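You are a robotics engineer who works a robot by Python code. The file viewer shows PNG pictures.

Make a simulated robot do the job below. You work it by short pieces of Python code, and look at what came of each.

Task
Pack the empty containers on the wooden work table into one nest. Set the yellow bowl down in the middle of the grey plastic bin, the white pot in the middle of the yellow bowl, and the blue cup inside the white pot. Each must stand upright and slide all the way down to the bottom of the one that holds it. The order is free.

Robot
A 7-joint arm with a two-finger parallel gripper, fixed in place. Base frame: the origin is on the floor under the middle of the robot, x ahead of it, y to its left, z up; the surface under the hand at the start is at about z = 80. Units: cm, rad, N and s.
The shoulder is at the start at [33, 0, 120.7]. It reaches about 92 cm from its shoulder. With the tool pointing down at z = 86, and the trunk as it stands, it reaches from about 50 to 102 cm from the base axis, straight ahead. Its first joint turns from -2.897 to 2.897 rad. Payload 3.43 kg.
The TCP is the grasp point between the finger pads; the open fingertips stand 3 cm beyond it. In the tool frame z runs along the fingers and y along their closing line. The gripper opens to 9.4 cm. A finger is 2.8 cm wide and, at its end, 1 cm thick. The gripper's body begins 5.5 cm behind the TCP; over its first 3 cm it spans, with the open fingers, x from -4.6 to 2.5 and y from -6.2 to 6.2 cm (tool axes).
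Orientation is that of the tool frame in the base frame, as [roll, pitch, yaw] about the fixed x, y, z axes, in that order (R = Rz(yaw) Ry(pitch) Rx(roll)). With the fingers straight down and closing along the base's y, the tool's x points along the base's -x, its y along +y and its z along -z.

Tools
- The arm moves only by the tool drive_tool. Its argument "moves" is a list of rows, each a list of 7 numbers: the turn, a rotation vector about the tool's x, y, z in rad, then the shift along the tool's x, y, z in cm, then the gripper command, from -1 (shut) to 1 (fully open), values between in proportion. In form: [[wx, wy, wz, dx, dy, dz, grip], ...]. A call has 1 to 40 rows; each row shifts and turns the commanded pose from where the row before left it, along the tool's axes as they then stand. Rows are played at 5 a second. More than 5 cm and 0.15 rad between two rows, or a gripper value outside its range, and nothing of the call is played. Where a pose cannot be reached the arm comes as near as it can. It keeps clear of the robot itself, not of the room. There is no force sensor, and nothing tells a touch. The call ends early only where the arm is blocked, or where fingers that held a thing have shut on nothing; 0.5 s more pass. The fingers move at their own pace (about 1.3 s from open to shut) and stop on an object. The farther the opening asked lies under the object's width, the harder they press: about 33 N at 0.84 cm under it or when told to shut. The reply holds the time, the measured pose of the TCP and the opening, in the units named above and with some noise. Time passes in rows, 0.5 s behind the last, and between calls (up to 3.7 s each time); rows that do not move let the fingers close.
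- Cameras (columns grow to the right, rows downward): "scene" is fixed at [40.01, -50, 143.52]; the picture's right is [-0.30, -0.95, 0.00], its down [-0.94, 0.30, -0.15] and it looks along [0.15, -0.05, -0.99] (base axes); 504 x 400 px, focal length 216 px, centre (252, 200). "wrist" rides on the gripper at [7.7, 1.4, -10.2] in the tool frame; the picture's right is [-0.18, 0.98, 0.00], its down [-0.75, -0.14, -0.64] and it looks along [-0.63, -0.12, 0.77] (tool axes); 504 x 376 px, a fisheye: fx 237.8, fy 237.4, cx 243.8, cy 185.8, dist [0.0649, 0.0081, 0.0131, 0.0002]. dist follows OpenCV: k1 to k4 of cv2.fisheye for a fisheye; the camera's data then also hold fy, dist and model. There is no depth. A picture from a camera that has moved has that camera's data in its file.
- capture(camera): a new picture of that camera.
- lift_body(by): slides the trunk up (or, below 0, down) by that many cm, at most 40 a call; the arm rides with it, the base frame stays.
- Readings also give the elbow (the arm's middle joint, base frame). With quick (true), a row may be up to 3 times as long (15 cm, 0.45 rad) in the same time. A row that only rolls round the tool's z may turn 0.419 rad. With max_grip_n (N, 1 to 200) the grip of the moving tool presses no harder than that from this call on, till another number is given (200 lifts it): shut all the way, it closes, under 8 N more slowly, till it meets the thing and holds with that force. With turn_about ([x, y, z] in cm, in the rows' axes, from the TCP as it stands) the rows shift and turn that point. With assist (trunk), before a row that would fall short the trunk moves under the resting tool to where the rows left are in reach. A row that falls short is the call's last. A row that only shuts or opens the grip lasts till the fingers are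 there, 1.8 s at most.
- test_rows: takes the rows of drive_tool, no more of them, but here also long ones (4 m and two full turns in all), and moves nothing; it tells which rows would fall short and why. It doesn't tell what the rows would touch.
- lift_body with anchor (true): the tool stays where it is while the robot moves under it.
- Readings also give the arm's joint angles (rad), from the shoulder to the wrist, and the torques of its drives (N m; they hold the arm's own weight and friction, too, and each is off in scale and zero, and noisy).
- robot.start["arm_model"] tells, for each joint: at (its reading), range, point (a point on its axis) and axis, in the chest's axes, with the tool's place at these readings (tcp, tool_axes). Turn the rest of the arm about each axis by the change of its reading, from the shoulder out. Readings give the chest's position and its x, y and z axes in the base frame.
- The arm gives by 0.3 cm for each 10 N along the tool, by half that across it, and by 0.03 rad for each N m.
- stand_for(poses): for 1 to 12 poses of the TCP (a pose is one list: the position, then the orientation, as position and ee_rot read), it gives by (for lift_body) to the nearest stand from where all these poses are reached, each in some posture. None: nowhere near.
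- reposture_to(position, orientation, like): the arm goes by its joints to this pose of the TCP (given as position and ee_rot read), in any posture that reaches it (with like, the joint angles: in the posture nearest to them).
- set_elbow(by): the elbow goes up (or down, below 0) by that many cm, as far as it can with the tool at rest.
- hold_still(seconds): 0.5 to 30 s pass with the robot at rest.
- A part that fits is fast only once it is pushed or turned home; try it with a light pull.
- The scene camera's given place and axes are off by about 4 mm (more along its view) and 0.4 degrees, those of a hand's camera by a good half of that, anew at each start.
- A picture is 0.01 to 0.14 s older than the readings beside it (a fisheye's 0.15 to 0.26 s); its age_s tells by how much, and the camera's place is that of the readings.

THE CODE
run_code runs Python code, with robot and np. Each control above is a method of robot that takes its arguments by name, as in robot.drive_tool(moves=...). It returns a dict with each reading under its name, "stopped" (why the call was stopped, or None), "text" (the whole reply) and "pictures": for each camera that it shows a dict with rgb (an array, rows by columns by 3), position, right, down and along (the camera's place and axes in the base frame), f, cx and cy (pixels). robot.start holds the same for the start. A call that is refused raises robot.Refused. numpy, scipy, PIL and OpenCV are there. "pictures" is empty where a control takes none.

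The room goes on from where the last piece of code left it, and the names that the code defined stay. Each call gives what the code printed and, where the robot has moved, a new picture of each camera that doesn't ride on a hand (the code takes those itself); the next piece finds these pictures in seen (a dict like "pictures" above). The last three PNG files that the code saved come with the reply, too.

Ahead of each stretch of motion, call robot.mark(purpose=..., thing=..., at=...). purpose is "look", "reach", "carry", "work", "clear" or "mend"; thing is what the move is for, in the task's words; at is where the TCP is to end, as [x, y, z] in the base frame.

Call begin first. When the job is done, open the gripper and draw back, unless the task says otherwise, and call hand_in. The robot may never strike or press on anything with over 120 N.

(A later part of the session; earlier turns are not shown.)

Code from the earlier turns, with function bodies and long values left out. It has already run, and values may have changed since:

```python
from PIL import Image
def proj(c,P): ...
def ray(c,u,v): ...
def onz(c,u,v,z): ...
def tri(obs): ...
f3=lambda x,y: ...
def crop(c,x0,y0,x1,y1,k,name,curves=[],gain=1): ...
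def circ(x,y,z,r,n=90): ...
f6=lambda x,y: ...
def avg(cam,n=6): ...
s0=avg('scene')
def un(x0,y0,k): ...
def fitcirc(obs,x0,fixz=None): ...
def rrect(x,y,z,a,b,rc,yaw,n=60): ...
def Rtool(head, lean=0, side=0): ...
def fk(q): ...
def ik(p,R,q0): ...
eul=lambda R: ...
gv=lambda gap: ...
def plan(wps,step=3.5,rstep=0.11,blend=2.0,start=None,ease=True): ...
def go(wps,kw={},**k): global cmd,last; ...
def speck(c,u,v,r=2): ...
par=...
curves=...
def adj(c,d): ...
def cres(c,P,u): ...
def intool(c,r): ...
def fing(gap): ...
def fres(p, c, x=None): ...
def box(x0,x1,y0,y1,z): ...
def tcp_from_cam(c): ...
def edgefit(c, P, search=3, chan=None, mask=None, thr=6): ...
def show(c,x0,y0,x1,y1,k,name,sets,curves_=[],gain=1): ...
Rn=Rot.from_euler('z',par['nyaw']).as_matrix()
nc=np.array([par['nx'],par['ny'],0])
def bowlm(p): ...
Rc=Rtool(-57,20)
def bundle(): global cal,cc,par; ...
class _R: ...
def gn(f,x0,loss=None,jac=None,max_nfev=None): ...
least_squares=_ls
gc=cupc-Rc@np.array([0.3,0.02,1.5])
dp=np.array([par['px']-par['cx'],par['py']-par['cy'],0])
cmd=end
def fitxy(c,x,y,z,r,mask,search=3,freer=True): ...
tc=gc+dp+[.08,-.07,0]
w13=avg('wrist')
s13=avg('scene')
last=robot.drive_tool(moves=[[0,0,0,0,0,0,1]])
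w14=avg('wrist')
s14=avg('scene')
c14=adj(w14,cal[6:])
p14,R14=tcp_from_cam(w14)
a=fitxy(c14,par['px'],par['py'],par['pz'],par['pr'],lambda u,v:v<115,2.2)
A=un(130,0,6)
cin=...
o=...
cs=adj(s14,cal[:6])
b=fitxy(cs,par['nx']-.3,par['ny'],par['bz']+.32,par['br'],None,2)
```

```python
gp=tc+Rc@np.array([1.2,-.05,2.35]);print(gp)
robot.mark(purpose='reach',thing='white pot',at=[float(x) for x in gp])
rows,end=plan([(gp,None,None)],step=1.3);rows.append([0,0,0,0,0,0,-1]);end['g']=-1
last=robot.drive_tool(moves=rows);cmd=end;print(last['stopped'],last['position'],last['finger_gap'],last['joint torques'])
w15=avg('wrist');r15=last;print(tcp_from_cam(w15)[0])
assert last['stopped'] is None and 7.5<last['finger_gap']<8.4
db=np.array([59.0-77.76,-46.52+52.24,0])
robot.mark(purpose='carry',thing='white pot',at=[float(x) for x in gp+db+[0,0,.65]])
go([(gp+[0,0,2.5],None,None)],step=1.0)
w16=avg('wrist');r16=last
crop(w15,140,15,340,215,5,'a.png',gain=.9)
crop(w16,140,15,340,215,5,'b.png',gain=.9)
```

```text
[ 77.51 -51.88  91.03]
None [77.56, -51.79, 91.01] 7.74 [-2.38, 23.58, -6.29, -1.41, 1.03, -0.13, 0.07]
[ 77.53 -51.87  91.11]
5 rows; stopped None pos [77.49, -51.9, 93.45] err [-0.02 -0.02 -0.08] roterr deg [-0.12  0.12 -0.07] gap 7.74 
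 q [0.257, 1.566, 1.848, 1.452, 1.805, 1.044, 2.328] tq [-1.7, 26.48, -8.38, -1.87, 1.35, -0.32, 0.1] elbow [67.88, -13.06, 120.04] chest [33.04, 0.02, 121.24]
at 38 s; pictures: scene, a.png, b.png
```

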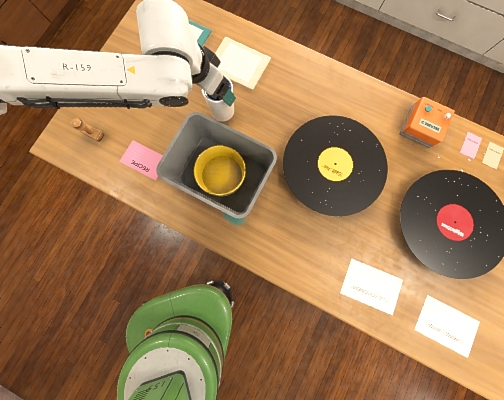

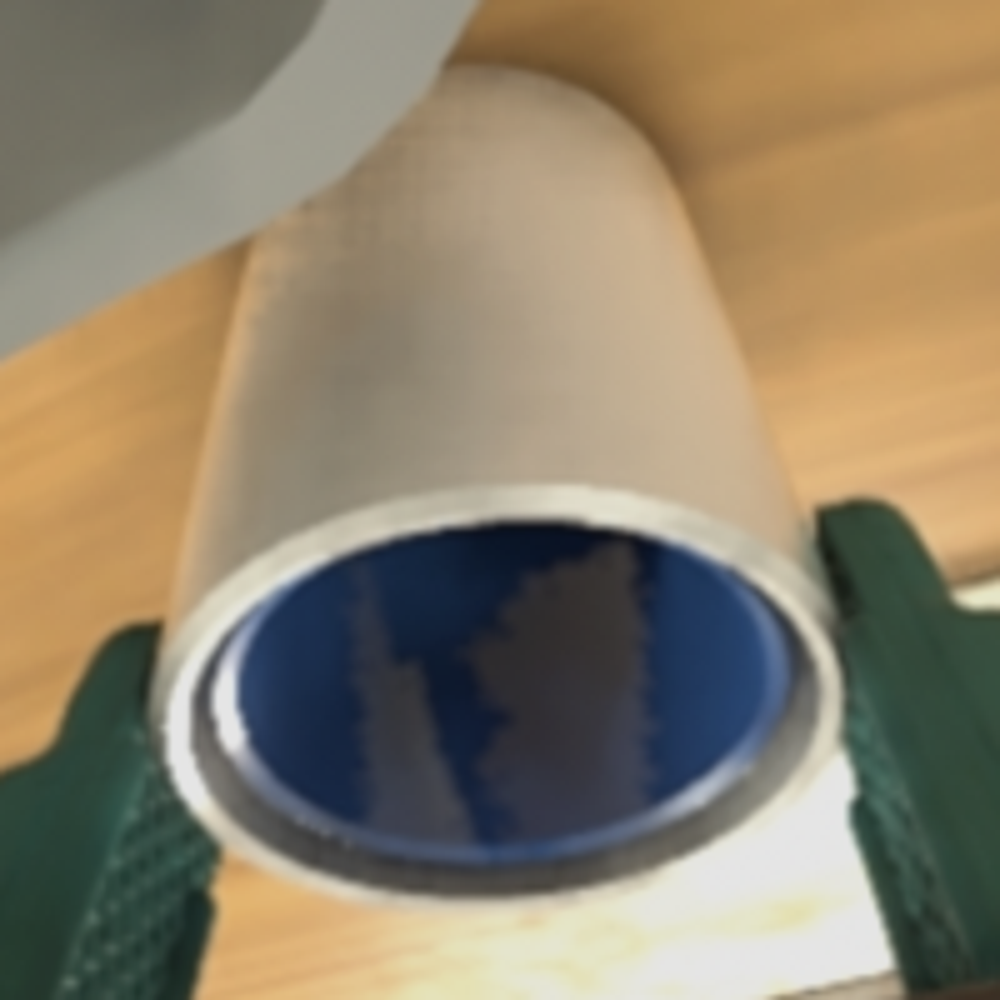

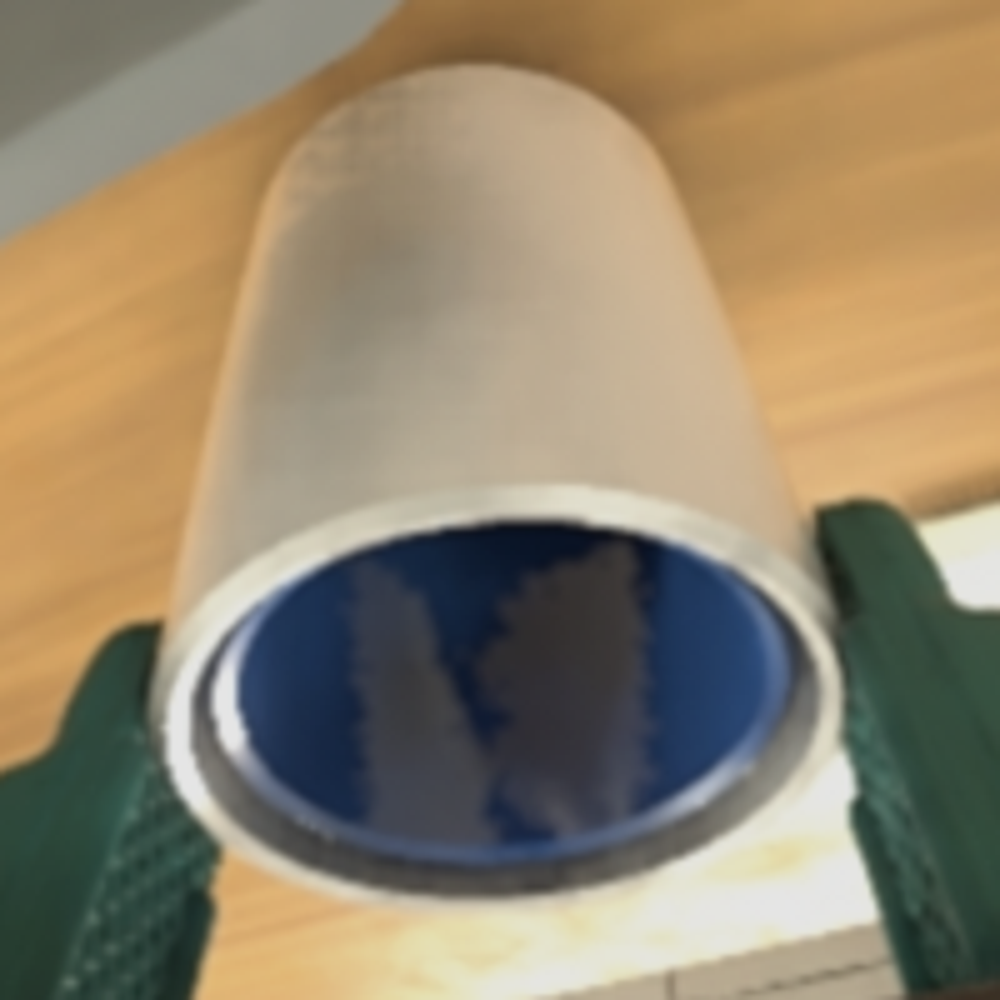

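```python
tp=gp+db+[0,0,.55]
rows,end=plan([(gp+.02*db+[0,0,11.5],None,None),(gp+.25*db+[0,0,14],None,None),(gp+.75*db+[0,0,13.5],None,None),(gp+db+[0,0,9.5],None,None),(tp+[0,0,.7],None,None)],step=2.3,blend=1.3)
r_,end=plan([(tp,None,None)],step=.4,start=end,ease=False);rows+=r_
path=cmd['p']+np.cumsum(np.array(rows)[:,3:6]@Rc.T,0)-gp+[77.76,-52.24,par['zt']]
print(np.round((path-nc)@Rn,1)[:,1:].tolist())
t=robot.test_rows(moves=rows)['text'];print(t);assert 'every row' in t
last=robot.drive_tool(moves=rows);cmd=end;print(len(rows),last['stopped'],end['p'],last['text'])
w17=avg('wrist');r17=last;s17=avg('scene');print(tcp_from_cam(w17)[0])
crop(w17,140,15,340,215,5,'a.png',gain=1)
crop(adj(s17,cal[:6]),130,100,290,230,8,'b.png',[curves['binrim'](par)[::3],circ(58.96,-46.51,80.6,par['pbr'],40),circ(58.96,-46.51,90.7,par['pr'],40)])
```

```text
[[-17.0, 83.4], [-17.0, 85.2], [-16.9, 87.4], [-16.8, 89.6], [-16.2, 91.5], [-14.7, 92.7], [-12.9, 93.6], [-11.0, 93.8], [-9.0, 93.7], [-7.1, 93.6], [-5.1, 93.4], [-3.4, 92.7], [-1.8, 91.3], [-0.4, 89.8], [0.2, 87.9], [0.2, 85.7], [0.2, 83.5], [0.2, 82.0], [0.2, 81.2], [0.2, 80.9], [0.2, 80.5]]
every row is in reach
21 None [ 58.75 -46.16  91.58] time_s: 42.6
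position: [58.68, -46.29, 91.76]
ee_rot: [3.141, 0.348, 2.145]
finger_gap: 7.74
joint angles: [0.192, 1.597, 1.955, 2.091, 2.115, 1.161, 1.691]
joint torques: [-2.55, 17.55, -5.21, 0.1, 0.8, 0.1, 0.16]
elbow: [68.7, -10.58, 120.6]
joints allow a turn about the tool's z of: [1.745, -5.585]
trunk travel left (down, up): [-40.7, 20.3]
chest position: [33.0, -0.03, 121.1]
chest axes: [[1.0, 0.0, -0.0001], [0.0, 1.0, 0.0], [0.0001, 0.0, 1.0]]
[ 58.73 -46.15  91.85]
at 43 s; pictures: scene, a.png, b.png
```

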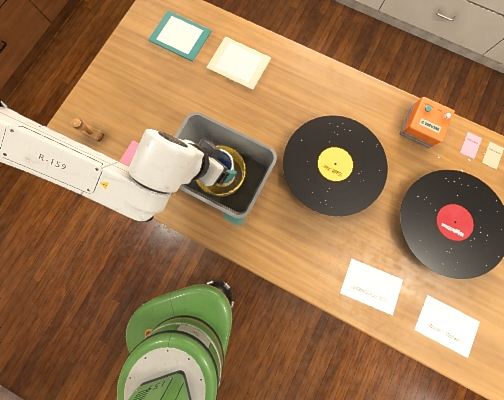

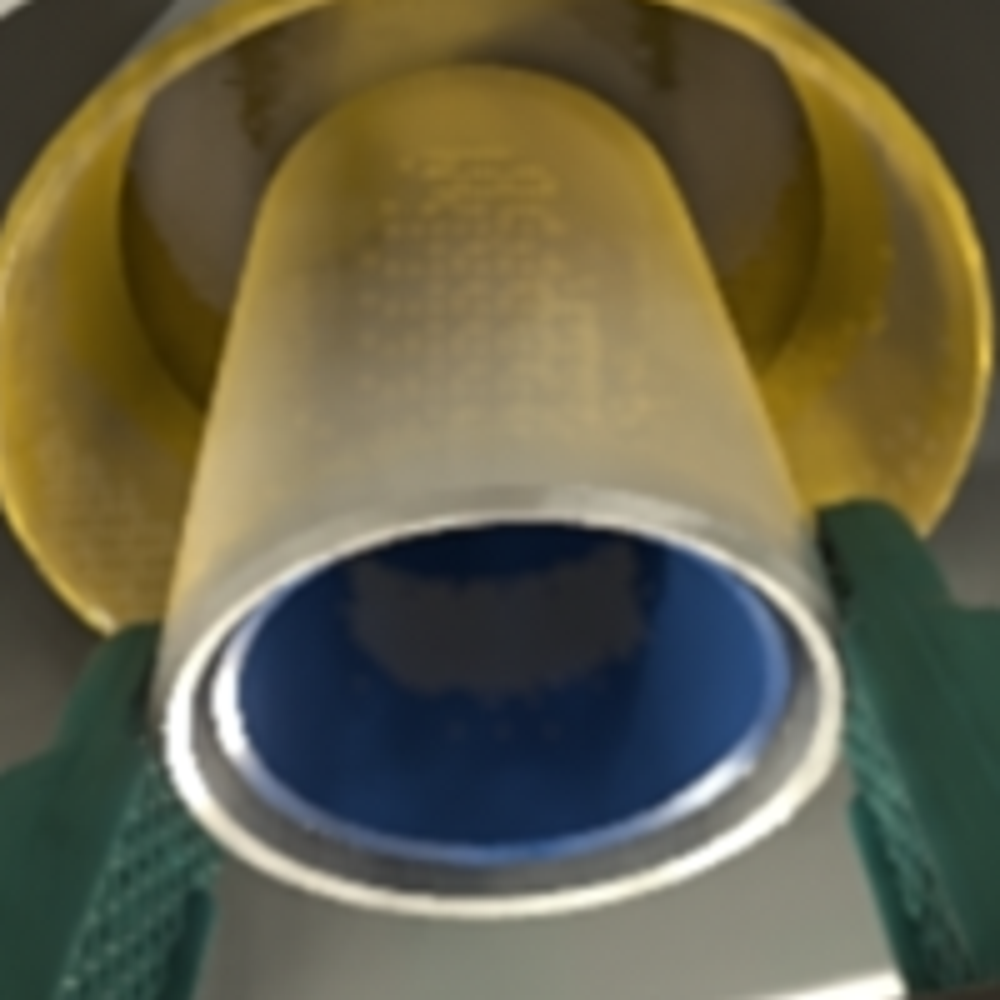

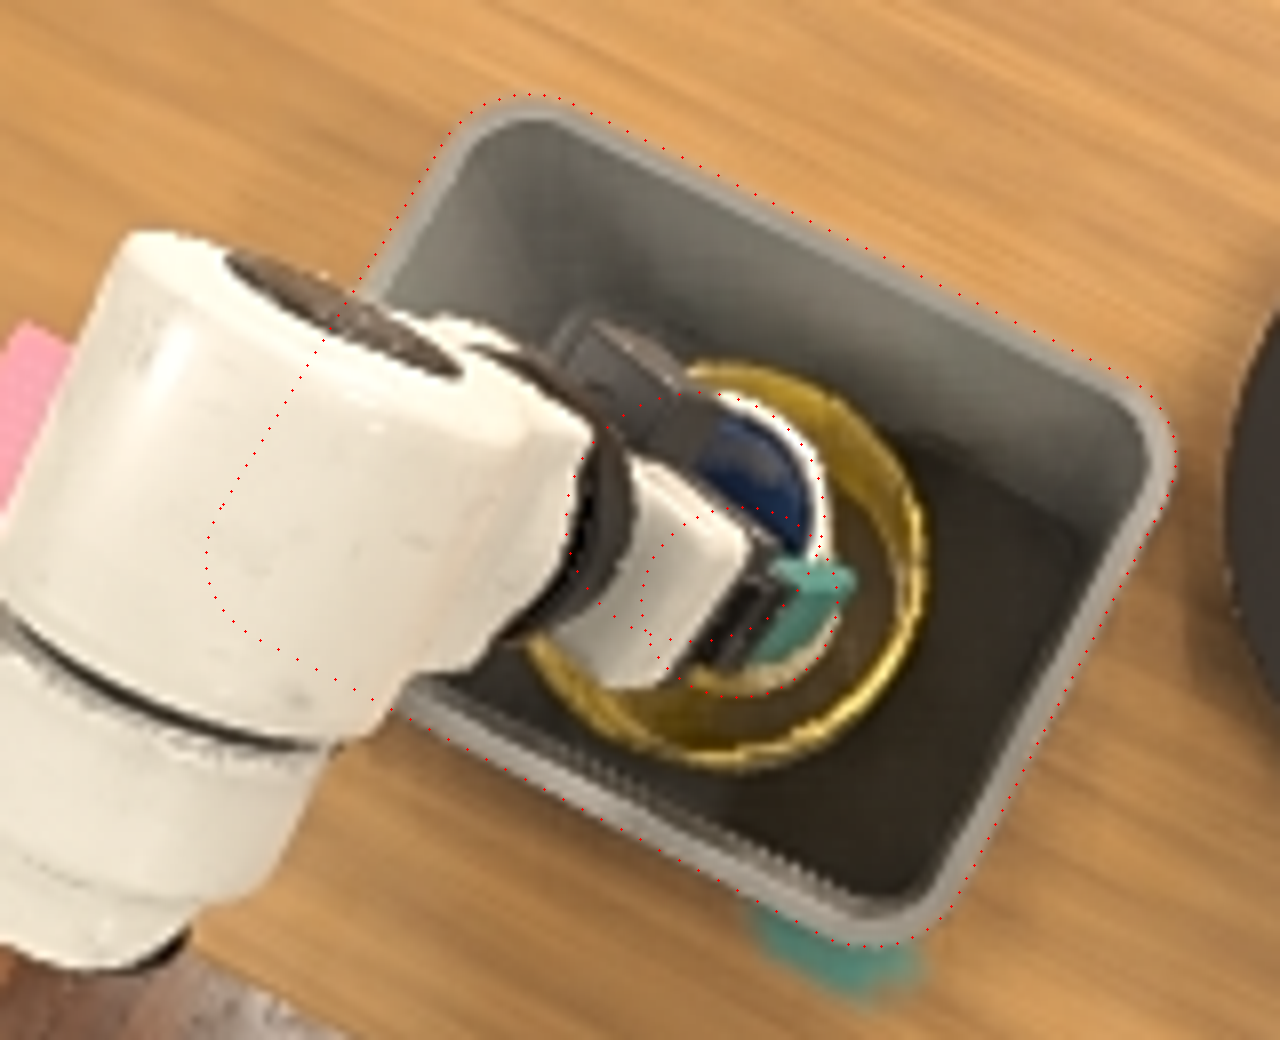

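```python
fin=tp-17*Rc[:,2]
robot.mark(purpose='clear',thing='white pot',at=[float(x) for x in fin])
cmd['g']=1
rows,end=plan([(fin,None,None)],step=3)
last=robot.drive_tool(moves=[[0,0,0,0,0,0,1]]+rows);cmd=end;print(last['stopped'],last['position'],last['finger_gap'])
w18=avg('wrist');s18=avg('scene');cs=adj(s18,cal[:6])
b=fitxy(cs,58.96,-46.51,par['bz']+.32,par['br'],None,1.5);a=fitxy(cs,59,-46.5,par['pz']+.75,par['pir'],None,1.5);print('bowl',b[0],b[2],'pot',a[0],a[2],'bin',par['nx'],par['ny'])
crop(cs,130,100,290,230,8,'a.png',[curves['binrim'](par)[::3]])
crop(w18,100,0,400,200,4,'b.png')
Image.fromarray(np.concatenate([s0['rgb'],s18['rgb']],1)).resize((2016,800),Image.BICUBIC).save('c.png')
```

```text
None [55.57, -41.39, 107.47] 9.38
bowl [ 58.99 -46.47   7.09] 0.3846796689687621 pot [ 59.2  -46.48   3.75] 0.7055828511848667 bin 59.416478774108896 -46.54918231426575
at 45 s; pictures: scene, a.png, b.png
```

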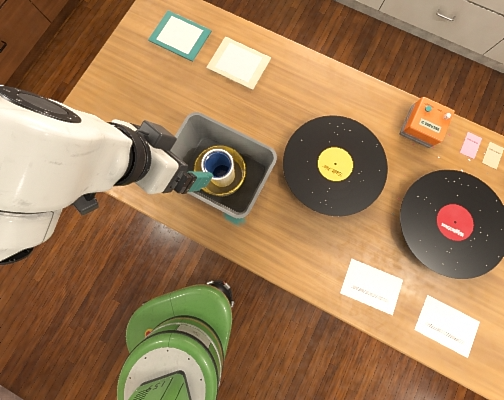

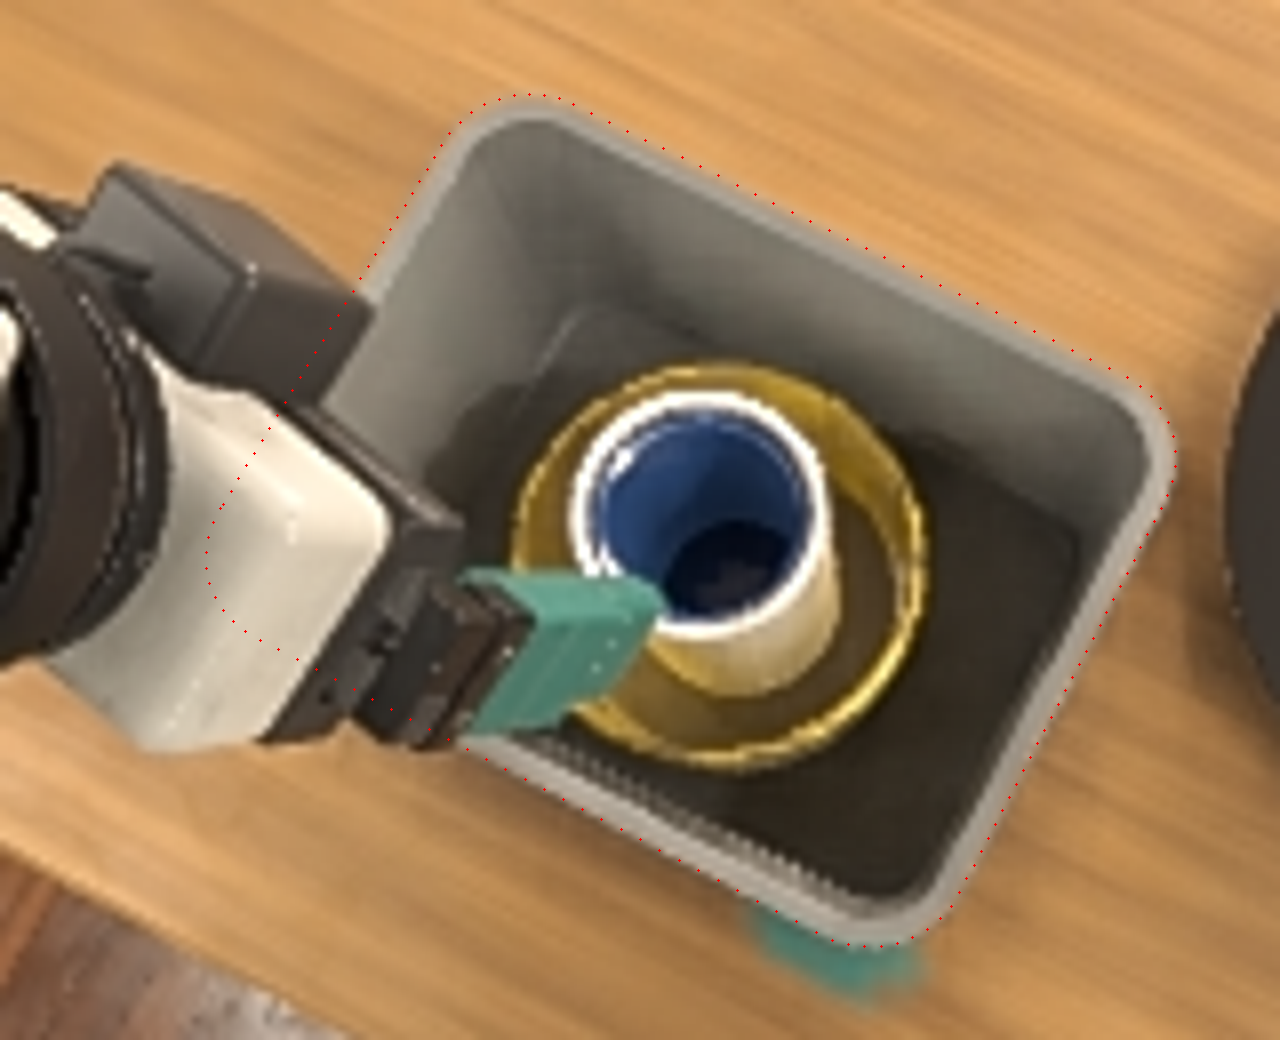

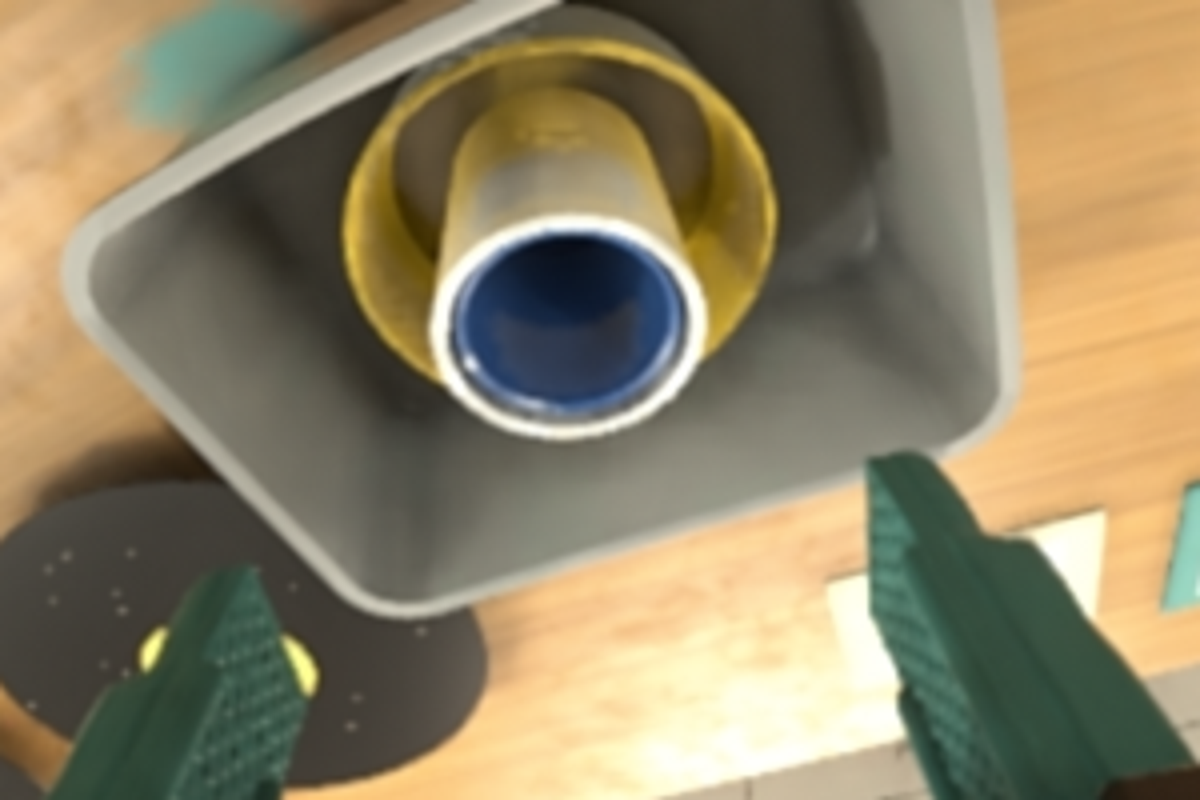

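Request:
hand_in()

```text
Handed in.
```

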